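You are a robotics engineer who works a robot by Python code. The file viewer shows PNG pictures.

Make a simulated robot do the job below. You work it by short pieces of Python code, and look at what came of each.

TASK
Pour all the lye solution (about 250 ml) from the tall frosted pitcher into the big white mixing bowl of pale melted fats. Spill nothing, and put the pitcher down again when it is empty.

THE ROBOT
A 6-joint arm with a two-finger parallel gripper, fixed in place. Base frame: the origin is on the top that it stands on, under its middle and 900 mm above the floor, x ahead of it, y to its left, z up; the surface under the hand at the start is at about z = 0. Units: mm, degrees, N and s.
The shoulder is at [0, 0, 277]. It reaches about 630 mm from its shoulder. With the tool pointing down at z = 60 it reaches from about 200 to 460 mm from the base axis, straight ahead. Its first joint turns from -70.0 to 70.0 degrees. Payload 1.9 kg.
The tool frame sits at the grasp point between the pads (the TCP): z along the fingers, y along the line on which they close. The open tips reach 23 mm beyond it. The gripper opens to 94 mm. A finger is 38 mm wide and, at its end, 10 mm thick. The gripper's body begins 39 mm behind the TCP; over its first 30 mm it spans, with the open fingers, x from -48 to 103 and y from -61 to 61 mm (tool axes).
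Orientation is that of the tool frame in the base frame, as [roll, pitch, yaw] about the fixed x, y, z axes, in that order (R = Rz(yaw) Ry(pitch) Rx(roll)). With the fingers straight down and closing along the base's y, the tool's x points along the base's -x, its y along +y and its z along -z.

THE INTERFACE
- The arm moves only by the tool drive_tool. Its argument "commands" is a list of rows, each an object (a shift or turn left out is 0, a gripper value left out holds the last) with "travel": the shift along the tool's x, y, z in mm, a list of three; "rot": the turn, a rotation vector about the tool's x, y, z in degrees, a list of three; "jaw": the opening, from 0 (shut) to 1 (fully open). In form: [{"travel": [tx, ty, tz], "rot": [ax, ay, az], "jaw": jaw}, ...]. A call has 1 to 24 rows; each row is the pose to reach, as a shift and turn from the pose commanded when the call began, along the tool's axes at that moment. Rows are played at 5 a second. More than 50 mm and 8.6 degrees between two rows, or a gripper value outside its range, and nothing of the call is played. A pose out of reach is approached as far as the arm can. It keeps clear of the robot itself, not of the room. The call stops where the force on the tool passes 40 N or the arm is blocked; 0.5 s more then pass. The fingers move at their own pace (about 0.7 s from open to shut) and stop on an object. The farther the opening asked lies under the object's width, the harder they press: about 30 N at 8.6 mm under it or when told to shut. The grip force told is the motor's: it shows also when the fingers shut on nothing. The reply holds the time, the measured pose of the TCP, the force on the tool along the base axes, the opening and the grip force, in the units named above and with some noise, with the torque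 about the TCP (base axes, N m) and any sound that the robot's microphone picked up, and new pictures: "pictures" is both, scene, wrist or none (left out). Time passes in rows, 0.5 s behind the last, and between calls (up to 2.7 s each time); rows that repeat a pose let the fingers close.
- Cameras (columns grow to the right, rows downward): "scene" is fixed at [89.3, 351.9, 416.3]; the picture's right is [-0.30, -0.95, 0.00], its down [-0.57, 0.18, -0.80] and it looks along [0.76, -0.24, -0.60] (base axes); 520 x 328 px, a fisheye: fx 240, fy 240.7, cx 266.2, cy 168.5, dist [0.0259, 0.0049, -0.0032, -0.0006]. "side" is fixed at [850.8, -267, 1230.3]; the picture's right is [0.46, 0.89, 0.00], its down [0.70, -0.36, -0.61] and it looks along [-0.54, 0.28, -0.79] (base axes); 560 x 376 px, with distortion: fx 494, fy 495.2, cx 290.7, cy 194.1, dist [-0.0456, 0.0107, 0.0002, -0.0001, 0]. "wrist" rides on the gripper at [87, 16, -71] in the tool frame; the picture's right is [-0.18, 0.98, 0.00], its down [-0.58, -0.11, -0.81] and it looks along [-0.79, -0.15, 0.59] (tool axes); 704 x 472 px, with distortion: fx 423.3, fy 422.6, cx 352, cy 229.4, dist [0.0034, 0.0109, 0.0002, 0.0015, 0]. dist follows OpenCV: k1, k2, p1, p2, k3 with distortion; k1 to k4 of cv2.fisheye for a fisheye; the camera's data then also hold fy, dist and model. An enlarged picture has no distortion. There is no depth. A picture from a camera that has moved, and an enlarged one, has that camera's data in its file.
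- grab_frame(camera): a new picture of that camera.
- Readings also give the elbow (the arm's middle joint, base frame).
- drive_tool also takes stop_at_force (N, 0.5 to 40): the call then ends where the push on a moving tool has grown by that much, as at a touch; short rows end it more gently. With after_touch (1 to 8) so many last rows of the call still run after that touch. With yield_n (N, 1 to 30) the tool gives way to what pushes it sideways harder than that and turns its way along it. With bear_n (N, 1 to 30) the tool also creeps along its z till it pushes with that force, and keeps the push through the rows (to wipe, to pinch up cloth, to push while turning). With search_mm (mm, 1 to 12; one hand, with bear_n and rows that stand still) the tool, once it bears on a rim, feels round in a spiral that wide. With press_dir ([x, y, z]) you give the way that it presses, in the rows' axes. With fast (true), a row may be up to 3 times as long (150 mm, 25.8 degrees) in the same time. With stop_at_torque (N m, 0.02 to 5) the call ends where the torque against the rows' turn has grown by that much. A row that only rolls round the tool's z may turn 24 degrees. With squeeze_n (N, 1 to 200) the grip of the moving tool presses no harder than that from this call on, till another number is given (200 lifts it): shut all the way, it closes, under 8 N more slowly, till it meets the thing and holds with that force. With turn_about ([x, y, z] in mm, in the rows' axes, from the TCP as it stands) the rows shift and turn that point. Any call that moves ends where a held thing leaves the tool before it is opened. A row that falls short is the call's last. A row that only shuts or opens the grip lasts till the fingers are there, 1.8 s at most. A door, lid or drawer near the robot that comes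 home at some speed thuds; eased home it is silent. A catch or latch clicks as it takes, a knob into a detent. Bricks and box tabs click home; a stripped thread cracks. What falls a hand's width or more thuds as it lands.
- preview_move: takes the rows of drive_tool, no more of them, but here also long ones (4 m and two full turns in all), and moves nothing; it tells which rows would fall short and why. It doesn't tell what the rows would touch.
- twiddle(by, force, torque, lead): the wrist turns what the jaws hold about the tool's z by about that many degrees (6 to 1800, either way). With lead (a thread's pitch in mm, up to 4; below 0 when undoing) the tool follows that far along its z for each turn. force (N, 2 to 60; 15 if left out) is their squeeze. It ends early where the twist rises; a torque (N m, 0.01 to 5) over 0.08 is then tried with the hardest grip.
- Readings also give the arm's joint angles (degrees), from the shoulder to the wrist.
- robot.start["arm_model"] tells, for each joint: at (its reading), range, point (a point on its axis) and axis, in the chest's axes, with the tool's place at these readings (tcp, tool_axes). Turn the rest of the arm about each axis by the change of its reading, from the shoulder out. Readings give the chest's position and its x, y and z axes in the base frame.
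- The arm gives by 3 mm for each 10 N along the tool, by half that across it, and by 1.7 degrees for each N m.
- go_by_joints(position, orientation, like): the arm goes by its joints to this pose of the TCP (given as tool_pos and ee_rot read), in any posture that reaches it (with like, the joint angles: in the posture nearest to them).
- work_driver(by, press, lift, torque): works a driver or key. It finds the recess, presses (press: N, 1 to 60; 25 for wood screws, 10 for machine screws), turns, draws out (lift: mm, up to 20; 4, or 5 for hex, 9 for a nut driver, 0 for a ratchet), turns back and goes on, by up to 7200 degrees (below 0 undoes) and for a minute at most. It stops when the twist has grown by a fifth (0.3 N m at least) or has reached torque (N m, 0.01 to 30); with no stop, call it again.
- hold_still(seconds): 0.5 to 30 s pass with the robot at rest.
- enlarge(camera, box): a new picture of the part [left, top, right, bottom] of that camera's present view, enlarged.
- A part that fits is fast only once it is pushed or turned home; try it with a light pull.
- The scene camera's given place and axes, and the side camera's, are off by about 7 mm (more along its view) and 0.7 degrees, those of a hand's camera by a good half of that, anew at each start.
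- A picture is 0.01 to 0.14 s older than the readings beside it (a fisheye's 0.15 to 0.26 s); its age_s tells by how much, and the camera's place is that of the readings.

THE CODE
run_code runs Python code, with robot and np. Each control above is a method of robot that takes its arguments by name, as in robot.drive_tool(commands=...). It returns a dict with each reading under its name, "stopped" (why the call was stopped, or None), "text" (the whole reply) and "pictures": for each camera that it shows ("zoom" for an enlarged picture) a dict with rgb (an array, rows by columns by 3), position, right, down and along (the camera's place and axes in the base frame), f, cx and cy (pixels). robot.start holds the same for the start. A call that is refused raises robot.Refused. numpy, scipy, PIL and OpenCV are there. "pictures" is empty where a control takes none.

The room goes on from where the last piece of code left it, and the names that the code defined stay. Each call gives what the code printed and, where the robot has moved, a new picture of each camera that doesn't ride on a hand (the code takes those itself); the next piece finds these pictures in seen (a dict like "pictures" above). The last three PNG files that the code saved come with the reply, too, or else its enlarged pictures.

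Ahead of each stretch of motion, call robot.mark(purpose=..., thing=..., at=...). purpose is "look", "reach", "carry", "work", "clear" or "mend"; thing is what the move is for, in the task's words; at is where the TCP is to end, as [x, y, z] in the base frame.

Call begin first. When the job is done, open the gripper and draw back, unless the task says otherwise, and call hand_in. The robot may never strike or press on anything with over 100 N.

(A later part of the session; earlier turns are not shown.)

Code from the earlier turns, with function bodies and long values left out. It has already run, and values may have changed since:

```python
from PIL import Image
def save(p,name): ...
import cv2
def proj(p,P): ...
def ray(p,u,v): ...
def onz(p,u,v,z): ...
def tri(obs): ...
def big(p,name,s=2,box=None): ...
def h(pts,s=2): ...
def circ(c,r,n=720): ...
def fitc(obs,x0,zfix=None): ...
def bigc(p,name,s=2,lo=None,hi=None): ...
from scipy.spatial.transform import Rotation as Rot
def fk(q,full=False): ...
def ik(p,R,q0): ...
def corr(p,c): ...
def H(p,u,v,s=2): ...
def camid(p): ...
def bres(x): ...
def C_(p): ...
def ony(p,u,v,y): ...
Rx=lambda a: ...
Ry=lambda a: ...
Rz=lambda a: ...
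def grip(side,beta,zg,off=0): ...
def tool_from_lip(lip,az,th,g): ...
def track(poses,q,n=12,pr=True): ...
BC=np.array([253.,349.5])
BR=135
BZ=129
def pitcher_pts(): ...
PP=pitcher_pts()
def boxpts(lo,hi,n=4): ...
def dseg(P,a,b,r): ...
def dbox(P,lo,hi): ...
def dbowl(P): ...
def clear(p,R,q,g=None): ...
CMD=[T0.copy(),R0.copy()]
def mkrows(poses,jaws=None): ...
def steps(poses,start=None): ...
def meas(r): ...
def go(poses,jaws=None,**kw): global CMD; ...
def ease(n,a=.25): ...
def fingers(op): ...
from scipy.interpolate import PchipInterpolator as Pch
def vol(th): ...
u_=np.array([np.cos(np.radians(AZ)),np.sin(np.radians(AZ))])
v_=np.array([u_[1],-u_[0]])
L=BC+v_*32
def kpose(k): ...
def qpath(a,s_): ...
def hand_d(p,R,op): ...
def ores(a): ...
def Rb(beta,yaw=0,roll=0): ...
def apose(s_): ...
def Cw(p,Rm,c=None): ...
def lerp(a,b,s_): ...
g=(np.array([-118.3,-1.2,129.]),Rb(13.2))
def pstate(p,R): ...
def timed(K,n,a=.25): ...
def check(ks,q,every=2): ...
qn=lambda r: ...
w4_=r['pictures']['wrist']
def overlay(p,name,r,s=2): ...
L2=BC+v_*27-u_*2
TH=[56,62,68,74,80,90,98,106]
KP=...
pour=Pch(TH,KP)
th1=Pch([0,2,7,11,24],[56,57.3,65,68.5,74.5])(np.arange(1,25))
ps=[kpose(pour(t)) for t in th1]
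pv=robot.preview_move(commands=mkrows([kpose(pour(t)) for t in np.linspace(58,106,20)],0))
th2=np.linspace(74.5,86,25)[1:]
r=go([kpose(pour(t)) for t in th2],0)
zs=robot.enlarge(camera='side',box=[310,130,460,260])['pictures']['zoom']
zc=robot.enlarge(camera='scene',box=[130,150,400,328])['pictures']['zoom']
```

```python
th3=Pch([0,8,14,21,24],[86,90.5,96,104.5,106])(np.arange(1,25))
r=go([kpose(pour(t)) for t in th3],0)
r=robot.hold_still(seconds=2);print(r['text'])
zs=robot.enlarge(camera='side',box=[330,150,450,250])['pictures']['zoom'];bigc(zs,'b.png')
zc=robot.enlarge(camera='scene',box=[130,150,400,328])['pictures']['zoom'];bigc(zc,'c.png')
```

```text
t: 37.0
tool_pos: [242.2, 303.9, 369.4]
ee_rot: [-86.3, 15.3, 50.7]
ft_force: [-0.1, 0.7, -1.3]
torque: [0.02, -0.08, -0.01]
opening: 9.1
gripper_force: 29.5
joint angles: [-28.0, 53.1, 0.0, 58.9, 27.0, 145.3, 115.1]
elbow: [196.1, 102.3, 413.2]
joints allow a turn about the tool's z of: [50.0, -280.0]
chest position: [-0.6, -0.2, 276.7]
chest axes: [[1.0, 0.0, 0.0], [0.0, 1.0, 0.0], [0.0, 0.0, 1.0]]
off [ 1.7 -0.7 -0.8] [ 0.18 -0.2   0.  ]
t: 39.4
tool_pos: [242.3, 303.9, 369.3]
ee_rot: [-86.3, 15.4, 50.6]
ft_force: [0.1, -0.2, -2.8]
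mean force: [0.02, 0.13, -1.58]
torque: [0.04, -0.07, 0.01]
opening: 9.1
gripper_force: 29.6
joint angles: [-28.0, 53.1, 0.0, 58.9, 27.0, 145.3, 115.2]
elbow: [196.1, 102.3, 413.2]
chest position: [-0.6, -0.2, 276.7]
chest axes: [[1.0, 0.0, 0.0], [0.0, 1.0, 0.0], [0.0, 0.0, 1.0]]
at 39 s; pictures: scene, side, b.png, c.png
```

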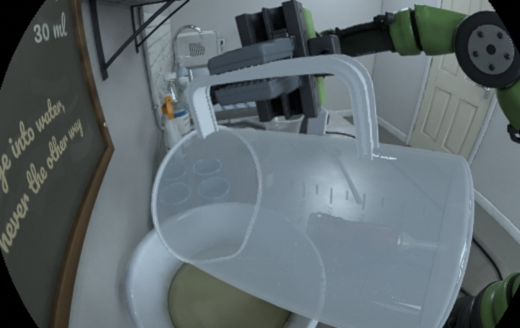

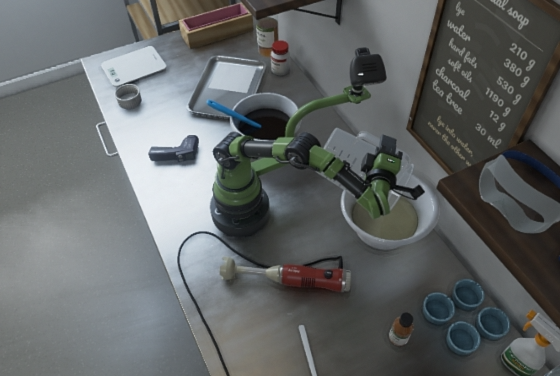

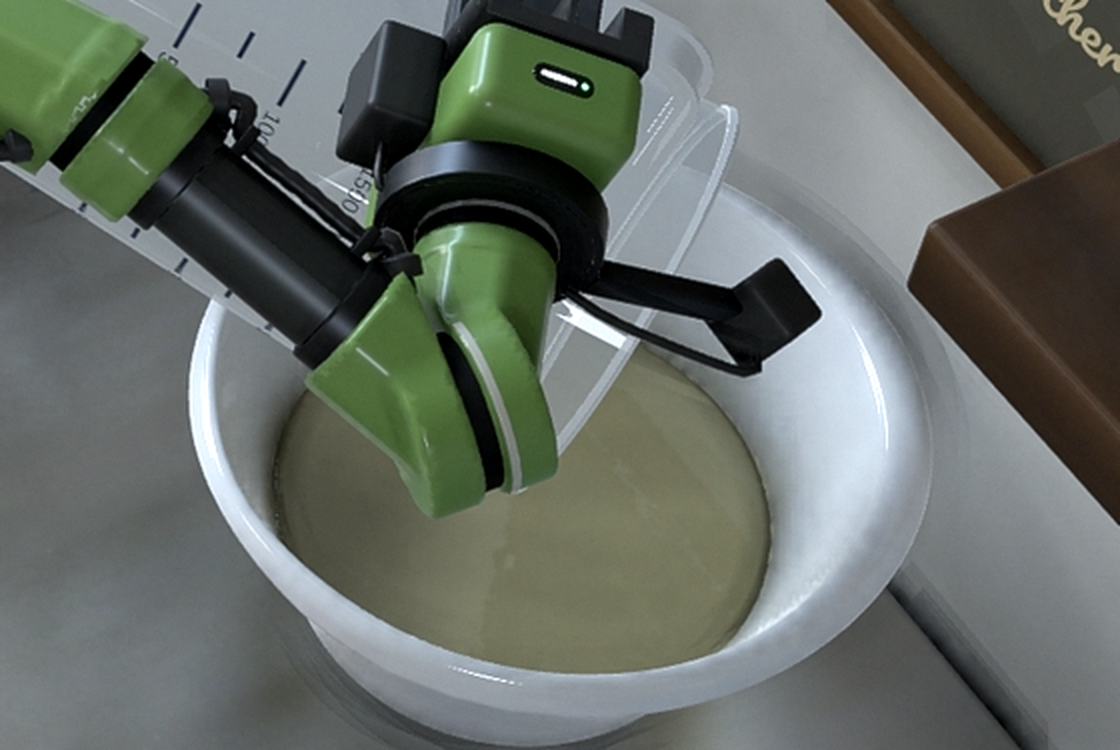

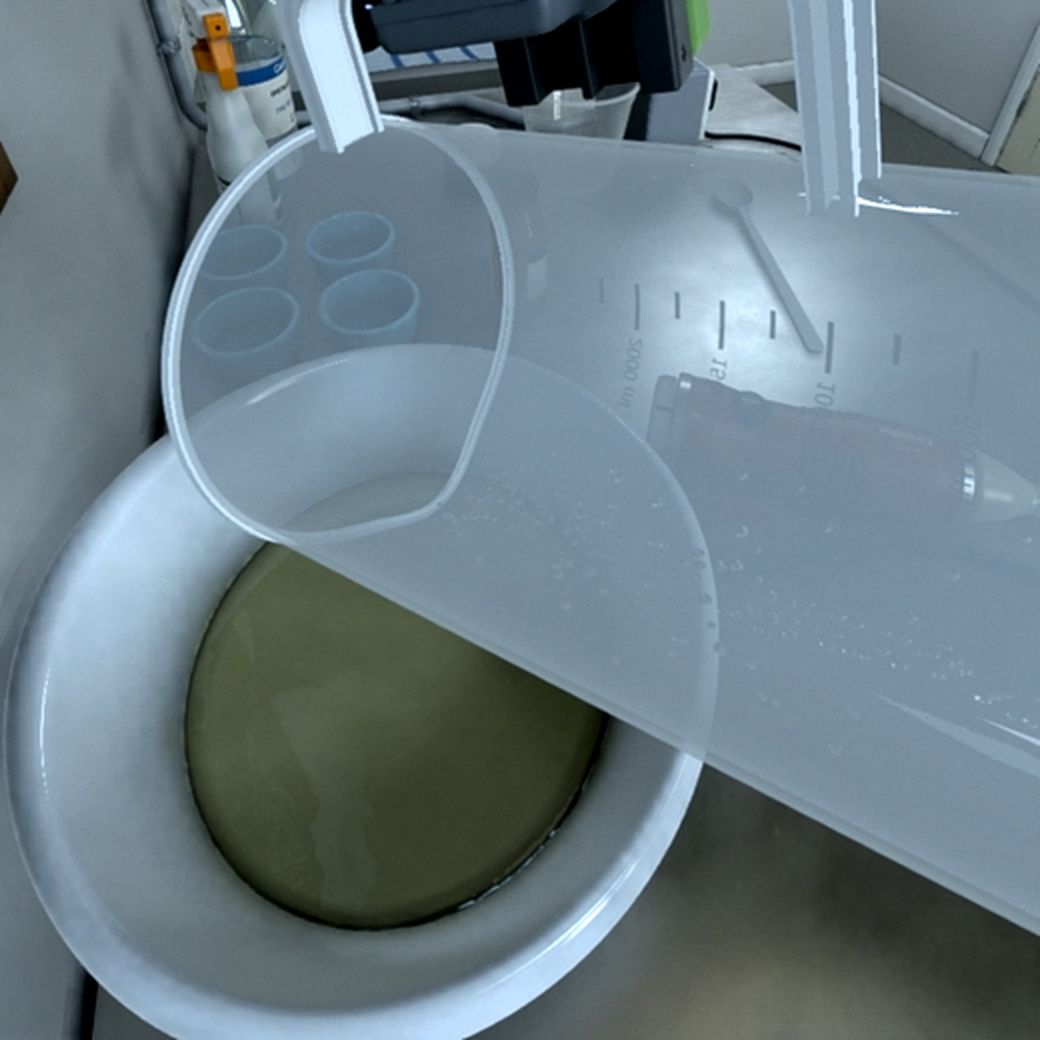

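```python
zc=robot.enlarge(camera='scene',box=[205,225,305,305])['pictures']['zoom'];bigc(zc,'a.png')
# way back: un-tip over the bowl, then retrace the carry, to just above the old place
DOWN=(np.array([240.6,-120.8,129.]),Rb(13.2))
lipd,Rpd=pstate(DOWN[0]+[0,0,12],DOWN[1]);print(lipd)
KB=np.array([pour(t) for t in (106,98,90,80,68,56)]+[[322,272,294,37,36],[380,170,337,27,18],[425,30,340,14,6],[441,-85,310,3,1],[446.5,-116,262,0,0],[*lipd,0,0]])
kp=[kpose(k) for k in KB];st=steps(kp[1:],kp[0]);S=np.r_[0,np.cumsum(np.hypot(st[:,0],st[:,1]*3.5))];fb=Pch(S,KB)
s56=S[5];print(S)
kb1=[fb(e*s56) for e in np.interp(np.arange(1,15),[0,1,2,3,4,14],[0,.012,.045,.1,.17,1])]
kb2=[fb(s56+e*(S[-1]-s56)) for e in ease(24,.25)]
kall=[fb(e*S[-1]) for e in ease(24,.15)];print(steps([kpose(k) for k in kall]).max(0))
check(kall,qn(r),1)
```

```text
[ 447.9 -119.6  228. ]
[  0.          39.10403481  78.66496435 127.88488394 183.92155361
 233.91704884 332.86479791 443.36122774 566.38046629 665.68104935
 722.56093481 756.77964314]
[35.85342446  8.7898707 ]
[261. 322. 147.  37. 105.] [-28.  52.  61.  27. 145. 114.] 0 {'arm': 69, 'floor': 147, 'bowl': 68, 'base': 155, 'mount': 59, 'cam': 58, 'blender': 170}
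[263. 323. 147.  37. 102.] [-28.  49.  67.  25. 145. 107.] 0 {'arm': 78, 'floor': 147, 'bowl': 63, 'base': 149, 'mount': 58, 'cam': 54, 'blender': 171}
[265. 325. 148.  38.  95.] [-27.  45.  76.  22. 143.  96.] 0 {'arm': 91, 'floor': 148, 'bowl': 53, 'base': 139, 'mount': 59, 'cam': 53, 'blender': 172}
[267. 326. 151.  38.  88.] [-27.  40.  86.  20. 141.  84.] 0 {'arm': 91, 'floor': 150, 'bowl': 40, 'base': 129, 'mount': 56, 'cam': 59, 'blender': 172}
[268. 327. 156.  38.  81.] [-26.  37.  95.  19. 137.  74.] 0 {'arm': 91, 'floor': 149, 'bowl': 30, 'base': 121, 'mount': 49, 'cam': 65, 'blender': 171}
[268. 327. 169.  39.  73.] [-25.  32. 104.  18. 133.  64.] 0 {'arm': 91, 'floor': 133, 'bowl': 25, 'base': 112, 'mount': 41, 'cam': 65, 'blender': 173}
[269. 327. 190.  39.  65.] [-23.  28. 111.  18. 130.  55.] 0 {'arm': 91, 'floor': 124, 'bowl': 26, 'base': 105, 'mount': 34, 'cam': 60, 'blender': 178}
[274. 326. 224.  39.  56.] [-21.  23. 116.  17. 129.  47.] 0 {'arm': 91, 'floor': 126, 'bowl': 32, 'base': 105, 'mount': 37, 'cam': 60, 'blender': 174}
[287. 314. 252.  39.  48.] [-17.  20. 118.  13. 130.  38.] 0 {'arm': 91, 'floor': 129, 'bowl': 32, 'base': 105, 'mount': 48, 'cam': 64, 'blender': 158}
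[307. 291. 278.  38.  41.] [-10.  20. 118.   6. 133.  26.] 0 {'arm': 91, 'floor': 134, 'bowl': 33, 'base': 103, 'mount': 71, 'cam': 73, 'blender': 135}
[327. 265. 299.  37.  34.] [ -3.  20. 118.  -0. 136.  16.] 0 {'arm': 91, 'floor': 136, 'bowl': 34, 'base': 98, 'mount': 95, 'cam': 91, 'blender': 113}
[347. 234. 318.  34.  28.] [  4.  21. 118.  -3. 136.   7.] 0 {'arm': 91, 'floor': 139, 'bowl': 37, 'base': 99, 'mount': 120, 'cam': 116, 'blender': 96}
[367. 199. 332.  30.  22.] [ 10.  23. 118.  -4. 135.  -0.] 0 {'arm': 91, 'floor': 142, 'bowl': 47, 'base': 102, 'mount': 144, 'cam': 144, 'blender': 83}
[384. 162. 337.  26.  17.] [ 17.  26. 117.  -5. 132.  -6.] 0 {'arm': 91, 'floor': 139, 'bowl': 63, 'base': 103, 'mount': 149, 'cam': 175, 'blender': 73}
[399. 122. 339.  22.  13.] [ 23.  30. 115.  -6. 131. -11.] 0 {'arm': 90, 'floor': 134, 'bowl': 87, 'base': 110, 'mount': 158, 'cam': 208, 'blender': 68}
[413.  79. 340.  19.   9.] [ 29.  34. 111.  -7. 131. -15.] 0 {'arm': 87, 'floor': 131, 'bowl': 118, 'base': 122, 'mount': 169, 'cam': 243, 'blender': 67}
[424.  37. 340.  15.   6.] [ 34.  38. 107.  -8. 131. -19.] 0 {'arm': 85, 'floor': 128, 'bowl': 152, 'base': 133, 'mount': 180, 'cam': 277, 'blender': 67}
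[431.  -8. 336.  10.   4.] [ 39.  42. 103.  -9. 132. -22.] 0 {'arm': 83, 'floor': 122, 'bowl': 188, 'base': 144, 'mount': 192, 'cam': 312, 'blender': 64}
[437. -54. 324.   6.   2.] [ 44.  47.  97.  -9. 132. -24.] 0 {'arm': 81, 'floor': 109, 'bowl': 226, 'base': 157, 'mount': 208, 'cam': 349, 'blender': 60}
[441. -88. 308.   3.   1.] [ 47.  53.  92.  -8. 131. -25.] 0 {'arm': 81, 'floor': 92, 'bowl': 254, 'base': 170, 'mount': 222, 'cam': 378, 'blender': 59}
[ 445. -111.  278.    0.    0.] [ 49.  60.  87.  -5. 128. -24.] 0 {'arm': 81, 'floor': 62, 'bowl': 272, 'base': 175, 'mount': 227, 'cam': 403, 'blender': 57}
[ 447. -118.  249.    0.    0.] [ 50.  66.  83.  -4. 126. -24.] 0 {'arm': 81, 'floor': 33, 'bowl': 277, 'base': 175, 'mount': 228, 'cam': 418, 'blender': 38}
[ 448. -120.  232.    0.    0.] [ 50.  69.  81.  -4. 124. -24.] 0 {'arm': 81, 'floor': 16, 'bowl': 278, 'base': 175, 'mount': 229, 'cam': 426, 'blender': 26}
[ 448. -120.  228.    0.    0.] [ 50.  70.  80.  -4. 124. -24.] 0 {'arm': 81, 'floor': 12, 'bowl': 278, 'base': 175, 'mount': 229, 'cam': 428, 'blender': 23}
at 39 s; pictures: a.png
```

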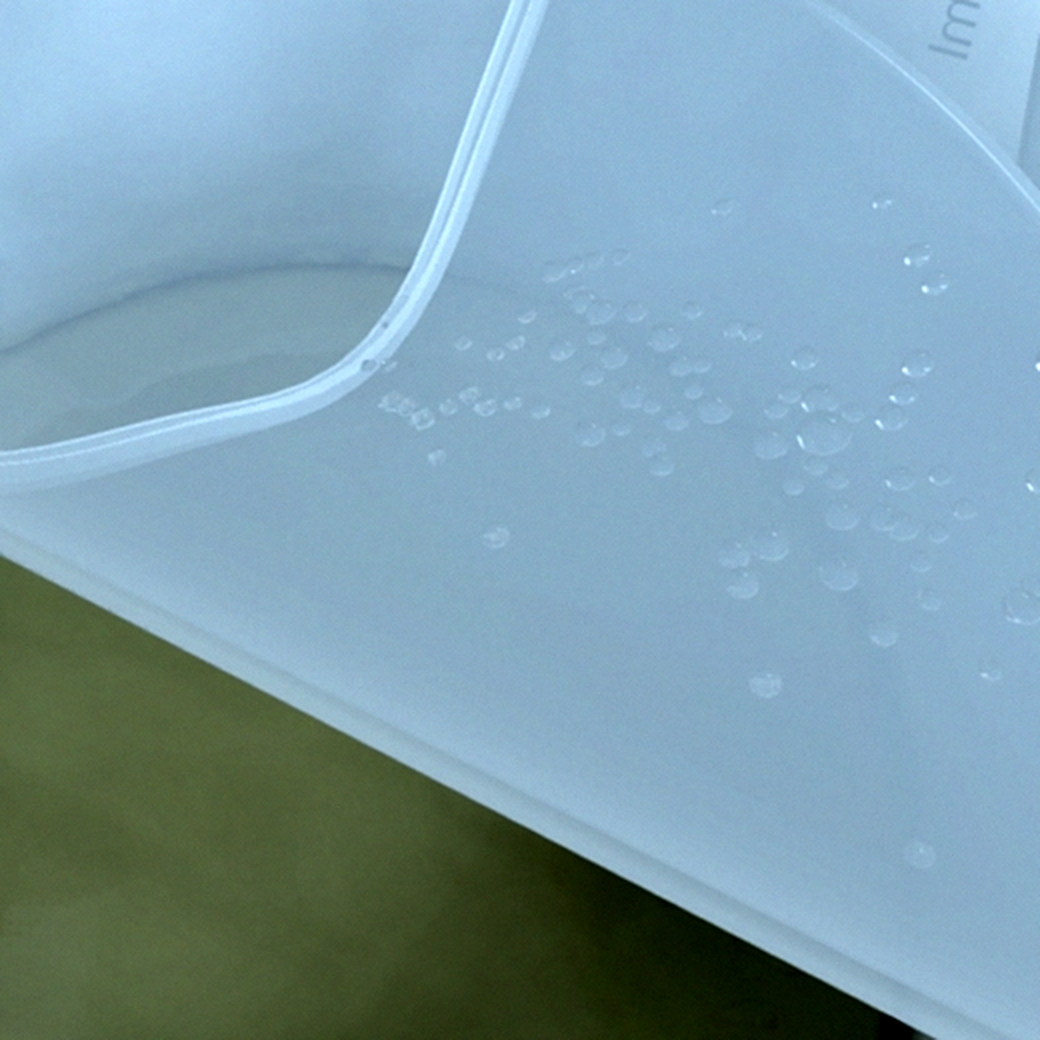

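```python
p1=[kpose(fb(e*s56)) for e in ease(12,.25)];p2=[kpose(k) for k in kb2]
print(steps(p1).max(0),steps(p2,p1[-1]).max(0))
robot.mark(purpose='work',thing='tip the empty pitcher back over the bowl',at=p1[-1][0].round().tolist())
r=go(p1,0)
if not r['stopped']:
    robot.mark(purpose='carry',thing='empty tall frosted pitcher back to its place',at=DOWN[0].round().tolist())
    r=go(p2,0,pictures='wrist');big(r['pictures']['wrist'],'a.png',1.5)
    zs=robot.enlarge(camera='scene',box=[385,105,515,235])['pictures']['zoom'];bigc(zs,'b.png')
```

```text
[17.76304949  5.74231065] [27.28200797  5.50041528]
t: 42.4
tool_pos: [130.1, 204.8, 346.4]
ee_rot: [-98.5, -32.7, 54.6]
ft_force: [0.1, -0.4, -2.3]
torque: [-0.05, 0.06, -0.02]
opening: 9.1
gripper_force: 29.7
joint angles: [-21.0, 23.0, 0.0, 115.9, 16.7, 128.7, 46.8]
elbow: [113.0, 44.9, 505.6]
joints allow a turn about the tool's z of: [120.0, -220.0]
chest position: [-0.6, -0.2, 276.7]
chest axes: [[1.0, 0.0, 0.0], [0.0, 1.0, 0.0], [0.0, 0.0, 1.0]]
off [ 1.2 -1.4 -0.8] [-0.11  0.34 -0.06]
t: 47.8
tool_pos: [241.1, -119.3, 140.6]
ee_rot: [-178.9, -76.8, 89.0]
ft_force: [0.1, -0.1, -1.4]
torque: [-0.02, 0.21, -0.02]
opening: 9.1
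gripper_force: 29.7
joint angles: [49.5, 70.0, 0.0, 80.3, -3.5, 124.2, -24.1]
elbow: [164.1, -190.6, 341.2]
joints allow a turn about the tool's z of: [190.0, -140.0]
chest position: [-0.6, -0.2, 276.7]
chest axes: [[1.0, 0.0, 0.0], [0.0, 1.0, 0.0], [0.0, 0.0, 1.0]]
off [ 0.5  1.5 -0.4] [0.   0.25 0.07]
at 49 s; pictures: scene, side, a.png, b.png
```

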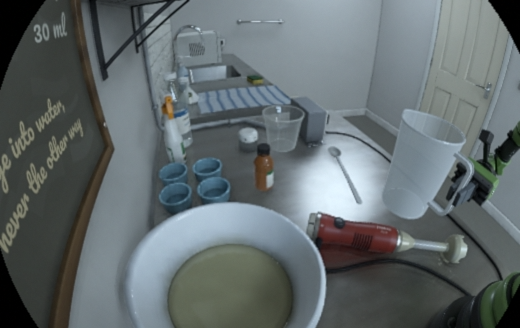

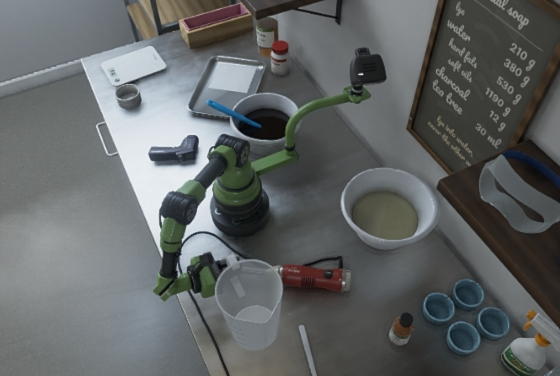

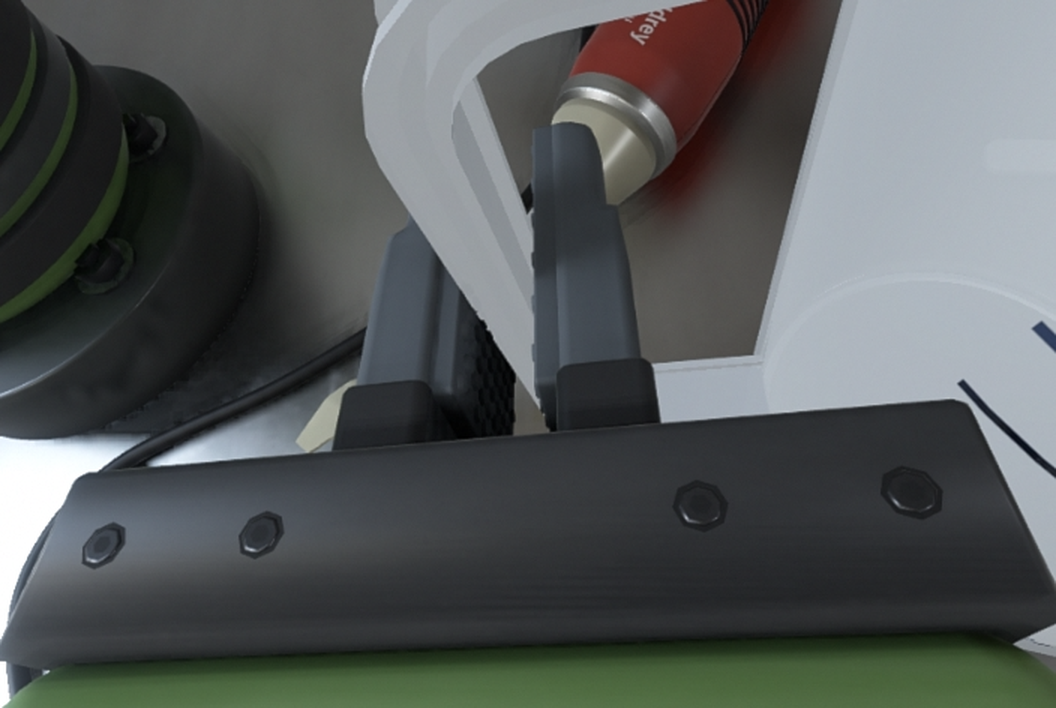

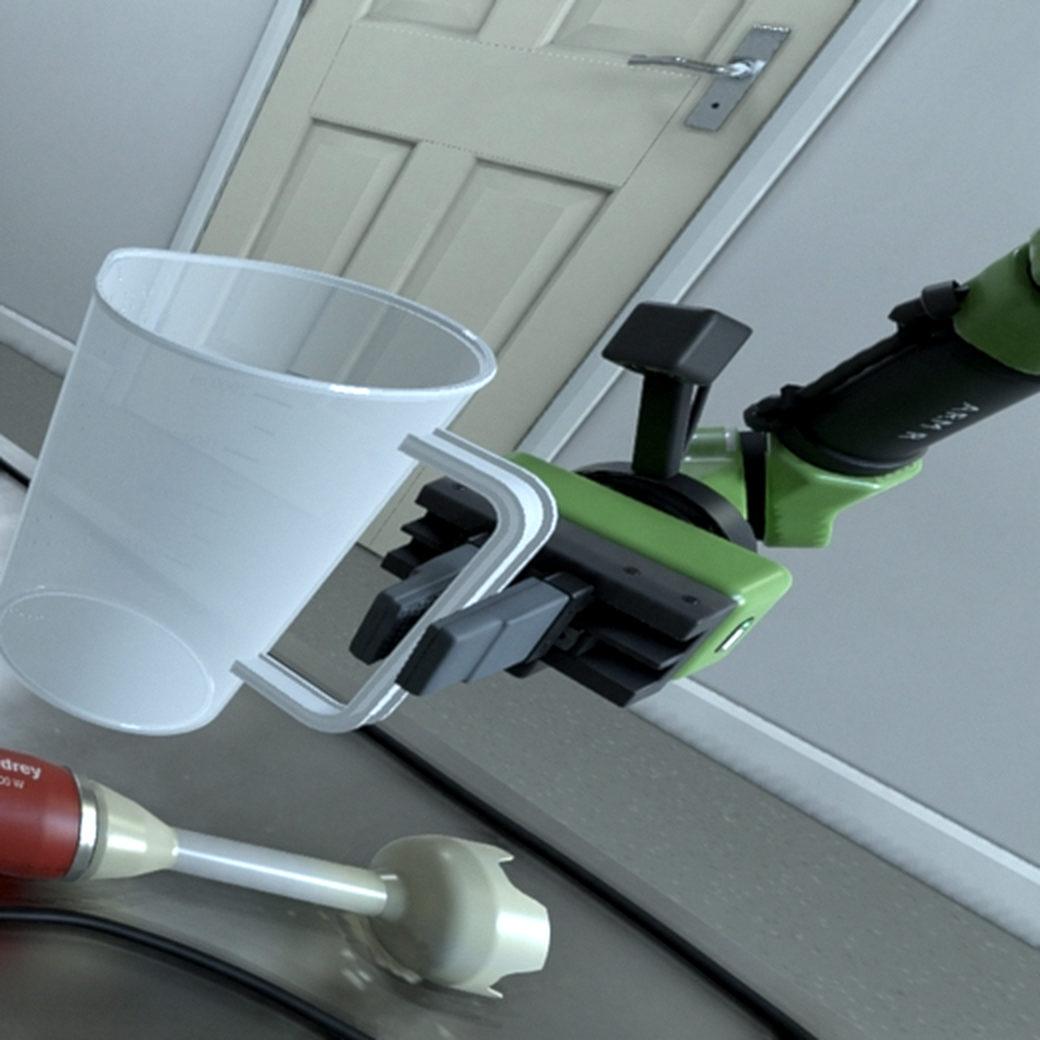

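```python
a_=tuple(CMD);tgt=(np.array([240.6,-121.3,128.6]),Ry(-.2)@DOWN[1])
robot.mark(purpose='carry',thing='empty tall frosted pitcher, set down on the counter',at=tgt[0].round().tolist())
r=go([lerp(a_,tgt,s_) for s_ in (.2,.45,.67,.83,.94,1)],0,stop_at_force=4)
```

```text
t: 51.7
tool_pos: [240.4, -122.3, 129.6]
ee_rot: [179.1, -76.9, 90.9]
ft_force: [-0.1, -0.2, 0.0]
torque: [-0.01, 0.04, 0.01]
opening: 9.1
gripper_force: 29.4
joint angles: [49.8, 72.0, 0.0, 79.2, -3.1, 123.0, -24.5]
elbow: [163.6, -193.8, 333.5]
joints allow a turn about the tool's z of: [190.0, -140.0]
chest position: [-0.6, -0.2, 276.7]
chest axes: [[1.0, 0.0, 0.0], [0.0, 1.0, 0.0], [0.0, 0.0, 1.0]]
stopped in row 6: the force on the tool changed by as much as was asked; the commanded pose now lies on the row's line, as far along as the tool got
STOPPED stopped in row 6: the force on the tool changed by as much as was asked; the commanded pose now lies on the row's line, as far along as the tool got
at 52 s; pictures: scene, side
```

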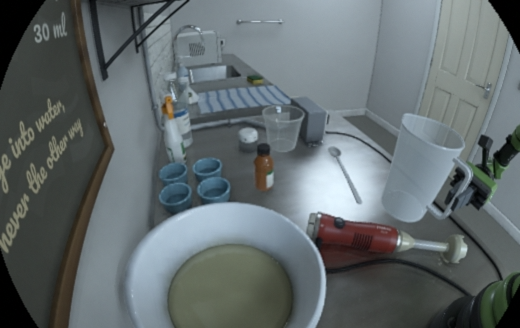

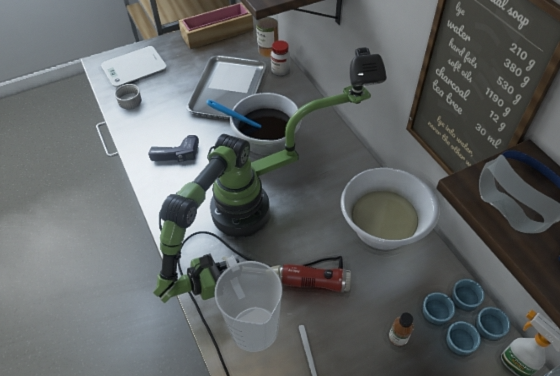

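```python
a_=tuple(CMD)
KR=np.array([[*a_[0],13.1,0],[240,-146,135.5,13.5,0],[237,-168,145,15.5,0],[220,-186,180,24,-4],[190,-198,245,42,-12]])
kp=[(k[:3],Rb(k[3],k[4])) for k in KR];st=steps(kp[1:],kp[0]);S=np.r_[0,np.cumsum(np.hypot(st[:,0],st[:,1]*3.5))];fr=Pch(S,KR)
ps=[a_]*3;jr=[44/94]*3;q=qn(r)
for e in ease(15,.3):
    k=fr(e*S[-1]);p,R=k[:3],Rb(k[3],k[4]);op=44+50*np.clip((e-.55)/.35,0,1);ps.append((p,R));jr.append(op/94);q,er=ik(p,R,q)
    print(p.round(),q.round(),round(er),int(op),int(hand_d(p,R,op)),int(clear(p,R,q)['base']))
print(steps(ps).max(0),robot.preview_move(commands=mkrows(ps,jr))['text'])
```

```text
[ 240. -124.  130.] [ 50.  72.  78.  -4. 124. -25.] 0 44 11 176
[ 240. -130.  131.] [ 51.  73.  76.  -6. 126. -25.] 0 44 13 180
[ 240. -142.  134.] [ 52.  74.  72.  -9. 131. -26.] 0 44 14 188
[ 239. -159.  140.] [ 53.  74.  67. -14. 136. -28.] 0 44 15 198
[ 236. -171.  148.] [ 55.  73.  65. -17. 139. -29.] 0 44 20 204
[ 230. -178.  160.] [ 56.  69.  68. -16. 136. -27.] 0 44 24 205
[ 224. -184.  173.] [ 58.  65.  71. -14. 132. -24.] 0 44 28 204
[ 218. -187.  185.] [ 59.  60.  75. -13. 128. -21.] 0 44 31 203
[ 212. -191.  197.] [ 60.  56.  78. -12. 125. -18.] 0 56 36 203
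[ 206. -194.  209.] [ 61.  52.  81. -11. 122. -16.] 0 69 36 202
[ 201. -196.  221.] [ 62.  48.  83. -10. 119. -13.] 0 82 37 197
[ 196. -197.  232.] [ 62.  44.  85. -10. 117. -10.] 0 94 41 193
[ 192. -198.  240.] [ 63.  42.  87. -10. 115.  -9.] 0 94 47 189
[ 190. -198.  244.] [ 63.  40.  87. -10. 114.  -8.] 0 94 51 187
[ 190. -198.  245.] [ 63.  40.  88. -10. 114.  -7.] 0 94 51 187
[17.1160772   3.67170451] every row is in reach
at 52 s; pictures: scene, side
```

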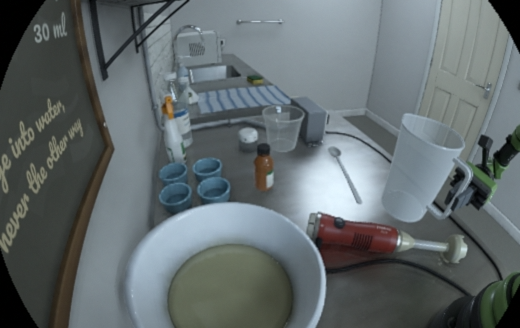

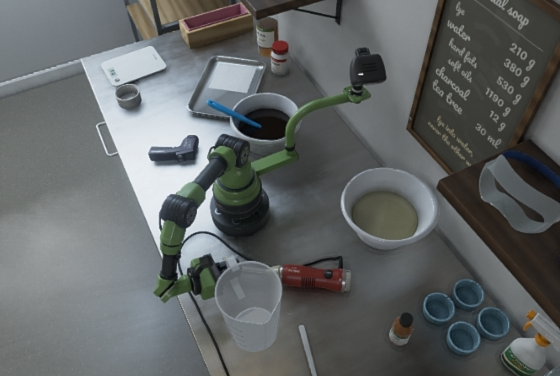

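```python
KR=np.array([[*a_[0],13.1,0],[240,-146,135.5,13.5,0],[237,-168,145,15.5,0],[220,-186,180,24,-4],[195,-200,245,41,-11],[180,-208,305,54,-18]])
kp=[(k[:3],Rb(k[3],k[4])) for k in KR];st=steps(kp[1:],kp[0]);S=np.r_[0,np.cumsum(np.hypot(st[:,0],st[:,1]*3.5))];fr=Pch(S,KR)
ps=[a_]*2;jr=[44/94]*2;q=qn(r);ds=[]
for e in ease(18,.35):
    k=fr(e*S[-1]);p,R=k[:3],Rb(k[3],k[4]);op=44+50*np.clip((e-.5)/.35,0,1);ps.append((p,R));jr.append(op/94);ds.append(int(hand_d(p,R,op)))
pv=robot.preview_move(commands=mkrows(ps,jr))['text'];print(ds,pv);assert 'every row' in pv and min(ds)>=10
robot.mark(purpose='clear',thing='tall frosted pitcher',at=ps[-1][0].round().tolist())
r=go(ps,jr)
za=robot.enlarge(camera='side',box=[190,240,320,370])['pictures']['zoom'];bigc(za,'a.png')
zb=robot.enlarge(camera='side',box=[240,140,460,310])['pictures']['zoom'];bigc(zb,'b.png')
zc=robot.enlarge(camera='scene',box=[115,190,400,328])['pictures']['zoom'];bigc(zc,'c.png')
l5=None
```

```text
[10, 12, 14, 15, 19, 23, 28, 33, 39, 46, 50, 58, 69, 80, 90, 97, 100, 101] every row is in reach
t: 56.3
tool_pos: [179.5, -206.7, 305.5]
ee_rot: [-179.9, -36.0, 72.0]
ft_force: [0.0, -0.1, -0.5]
torque: [0.0, -0.04, -0.02]
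opening: 93.5
gripper_force: 0.0
joint angles: [63.6, 27.0, 0.0, 85.5, -14.3, 116.0, 1.8]
elbow: [60.5, -123.3, 494.7]
joints allow a turn about the tool's z of: [170.0, -170.0]
chest position: [-0.6, -0.2, 276.7]
chest axes: [[1.0, 0.0, 0.0], [0.0, 1.0, 0.0], [0.0, 0.0, 1.0]]
off [-0.5  1.3  0.5] [0.02 0.08 0.06]
at 56 s; pictures: scene, side, a.png, b.png, c.png
```

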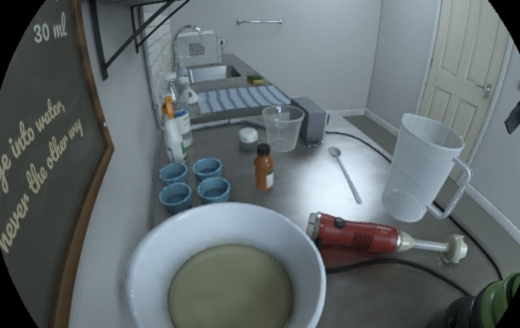

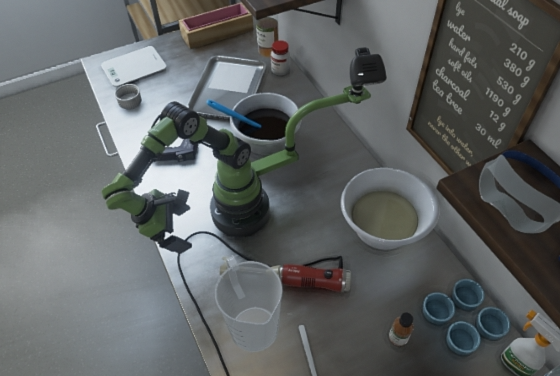

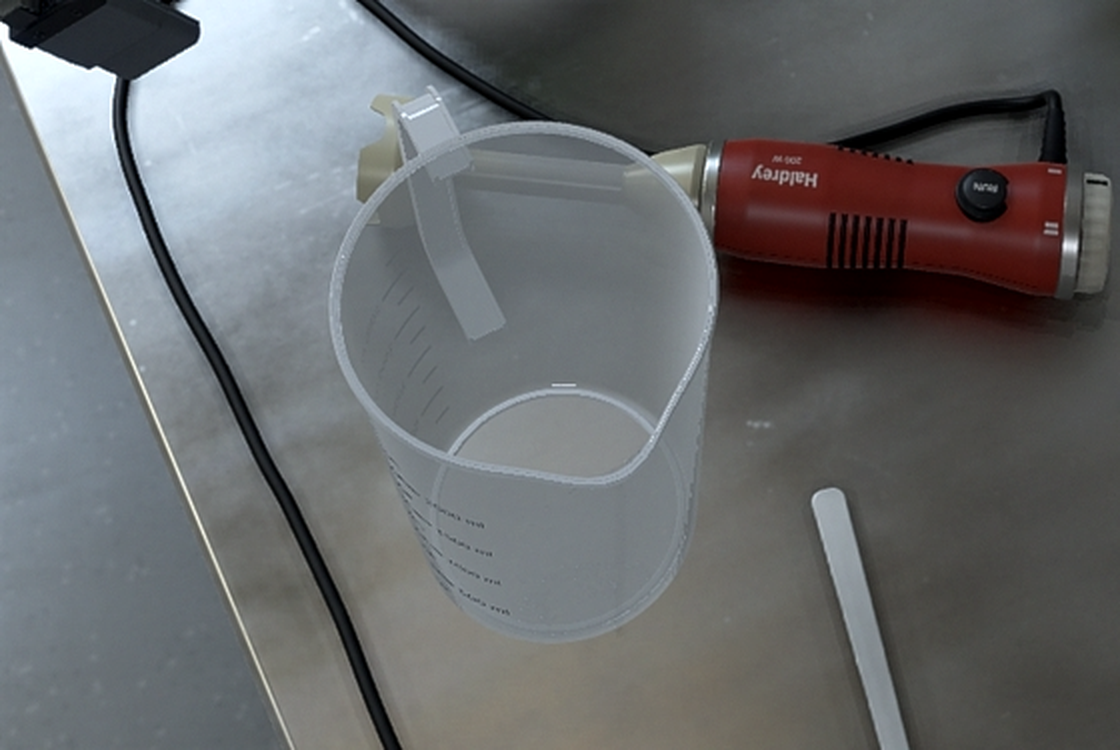

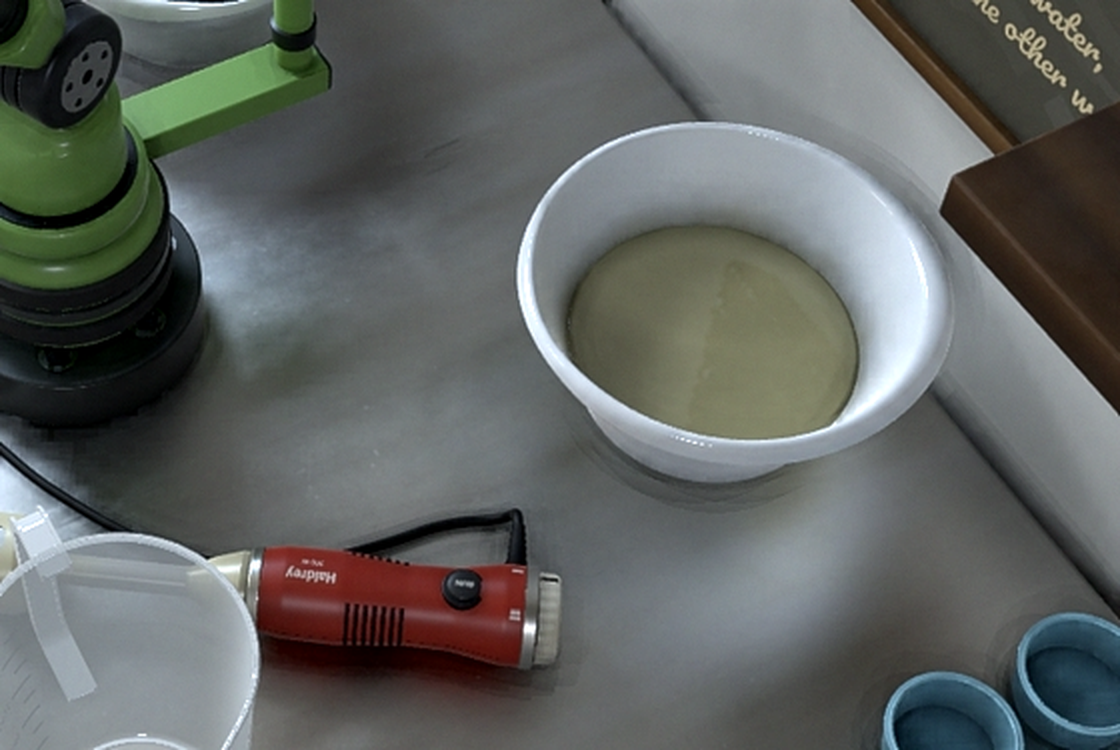

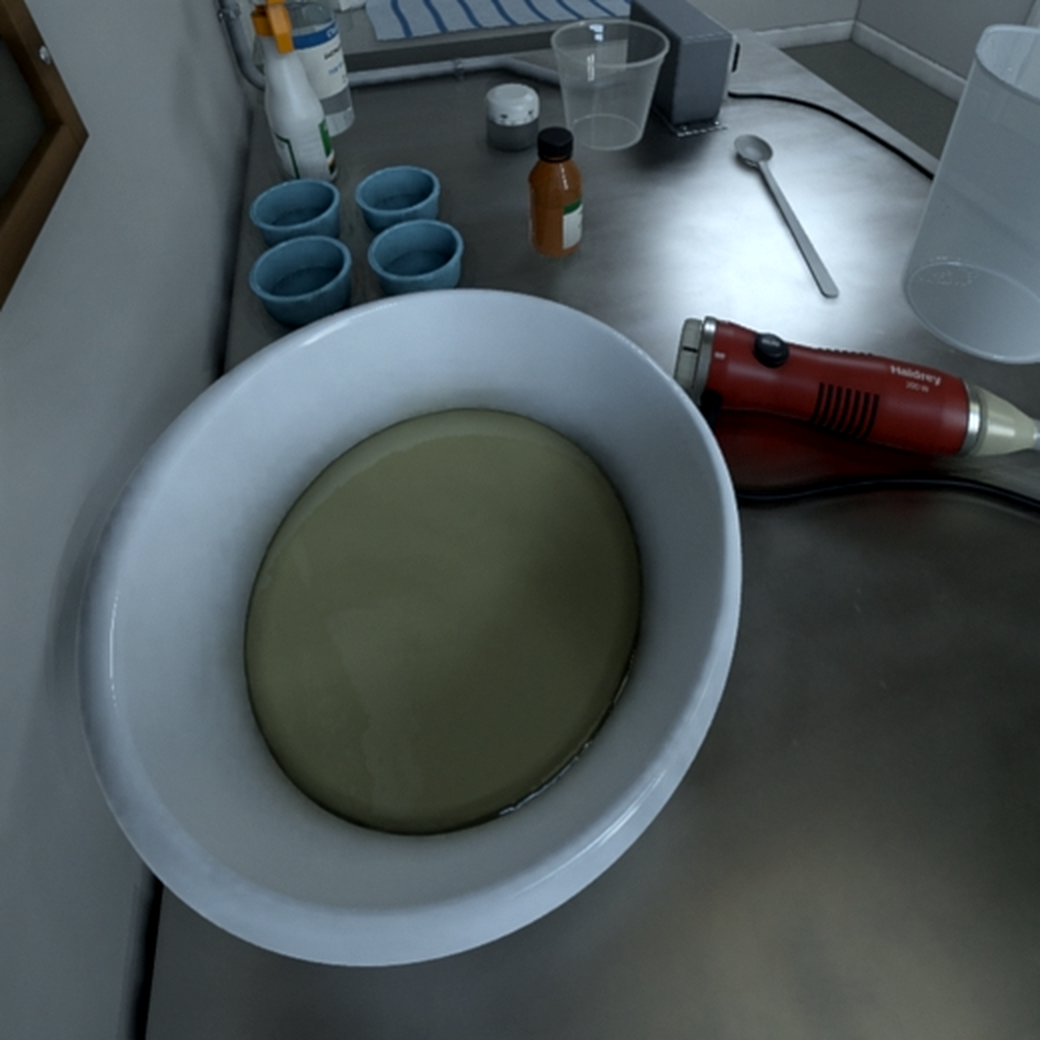

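Request:
hand_in()

```text
Handed in.
```

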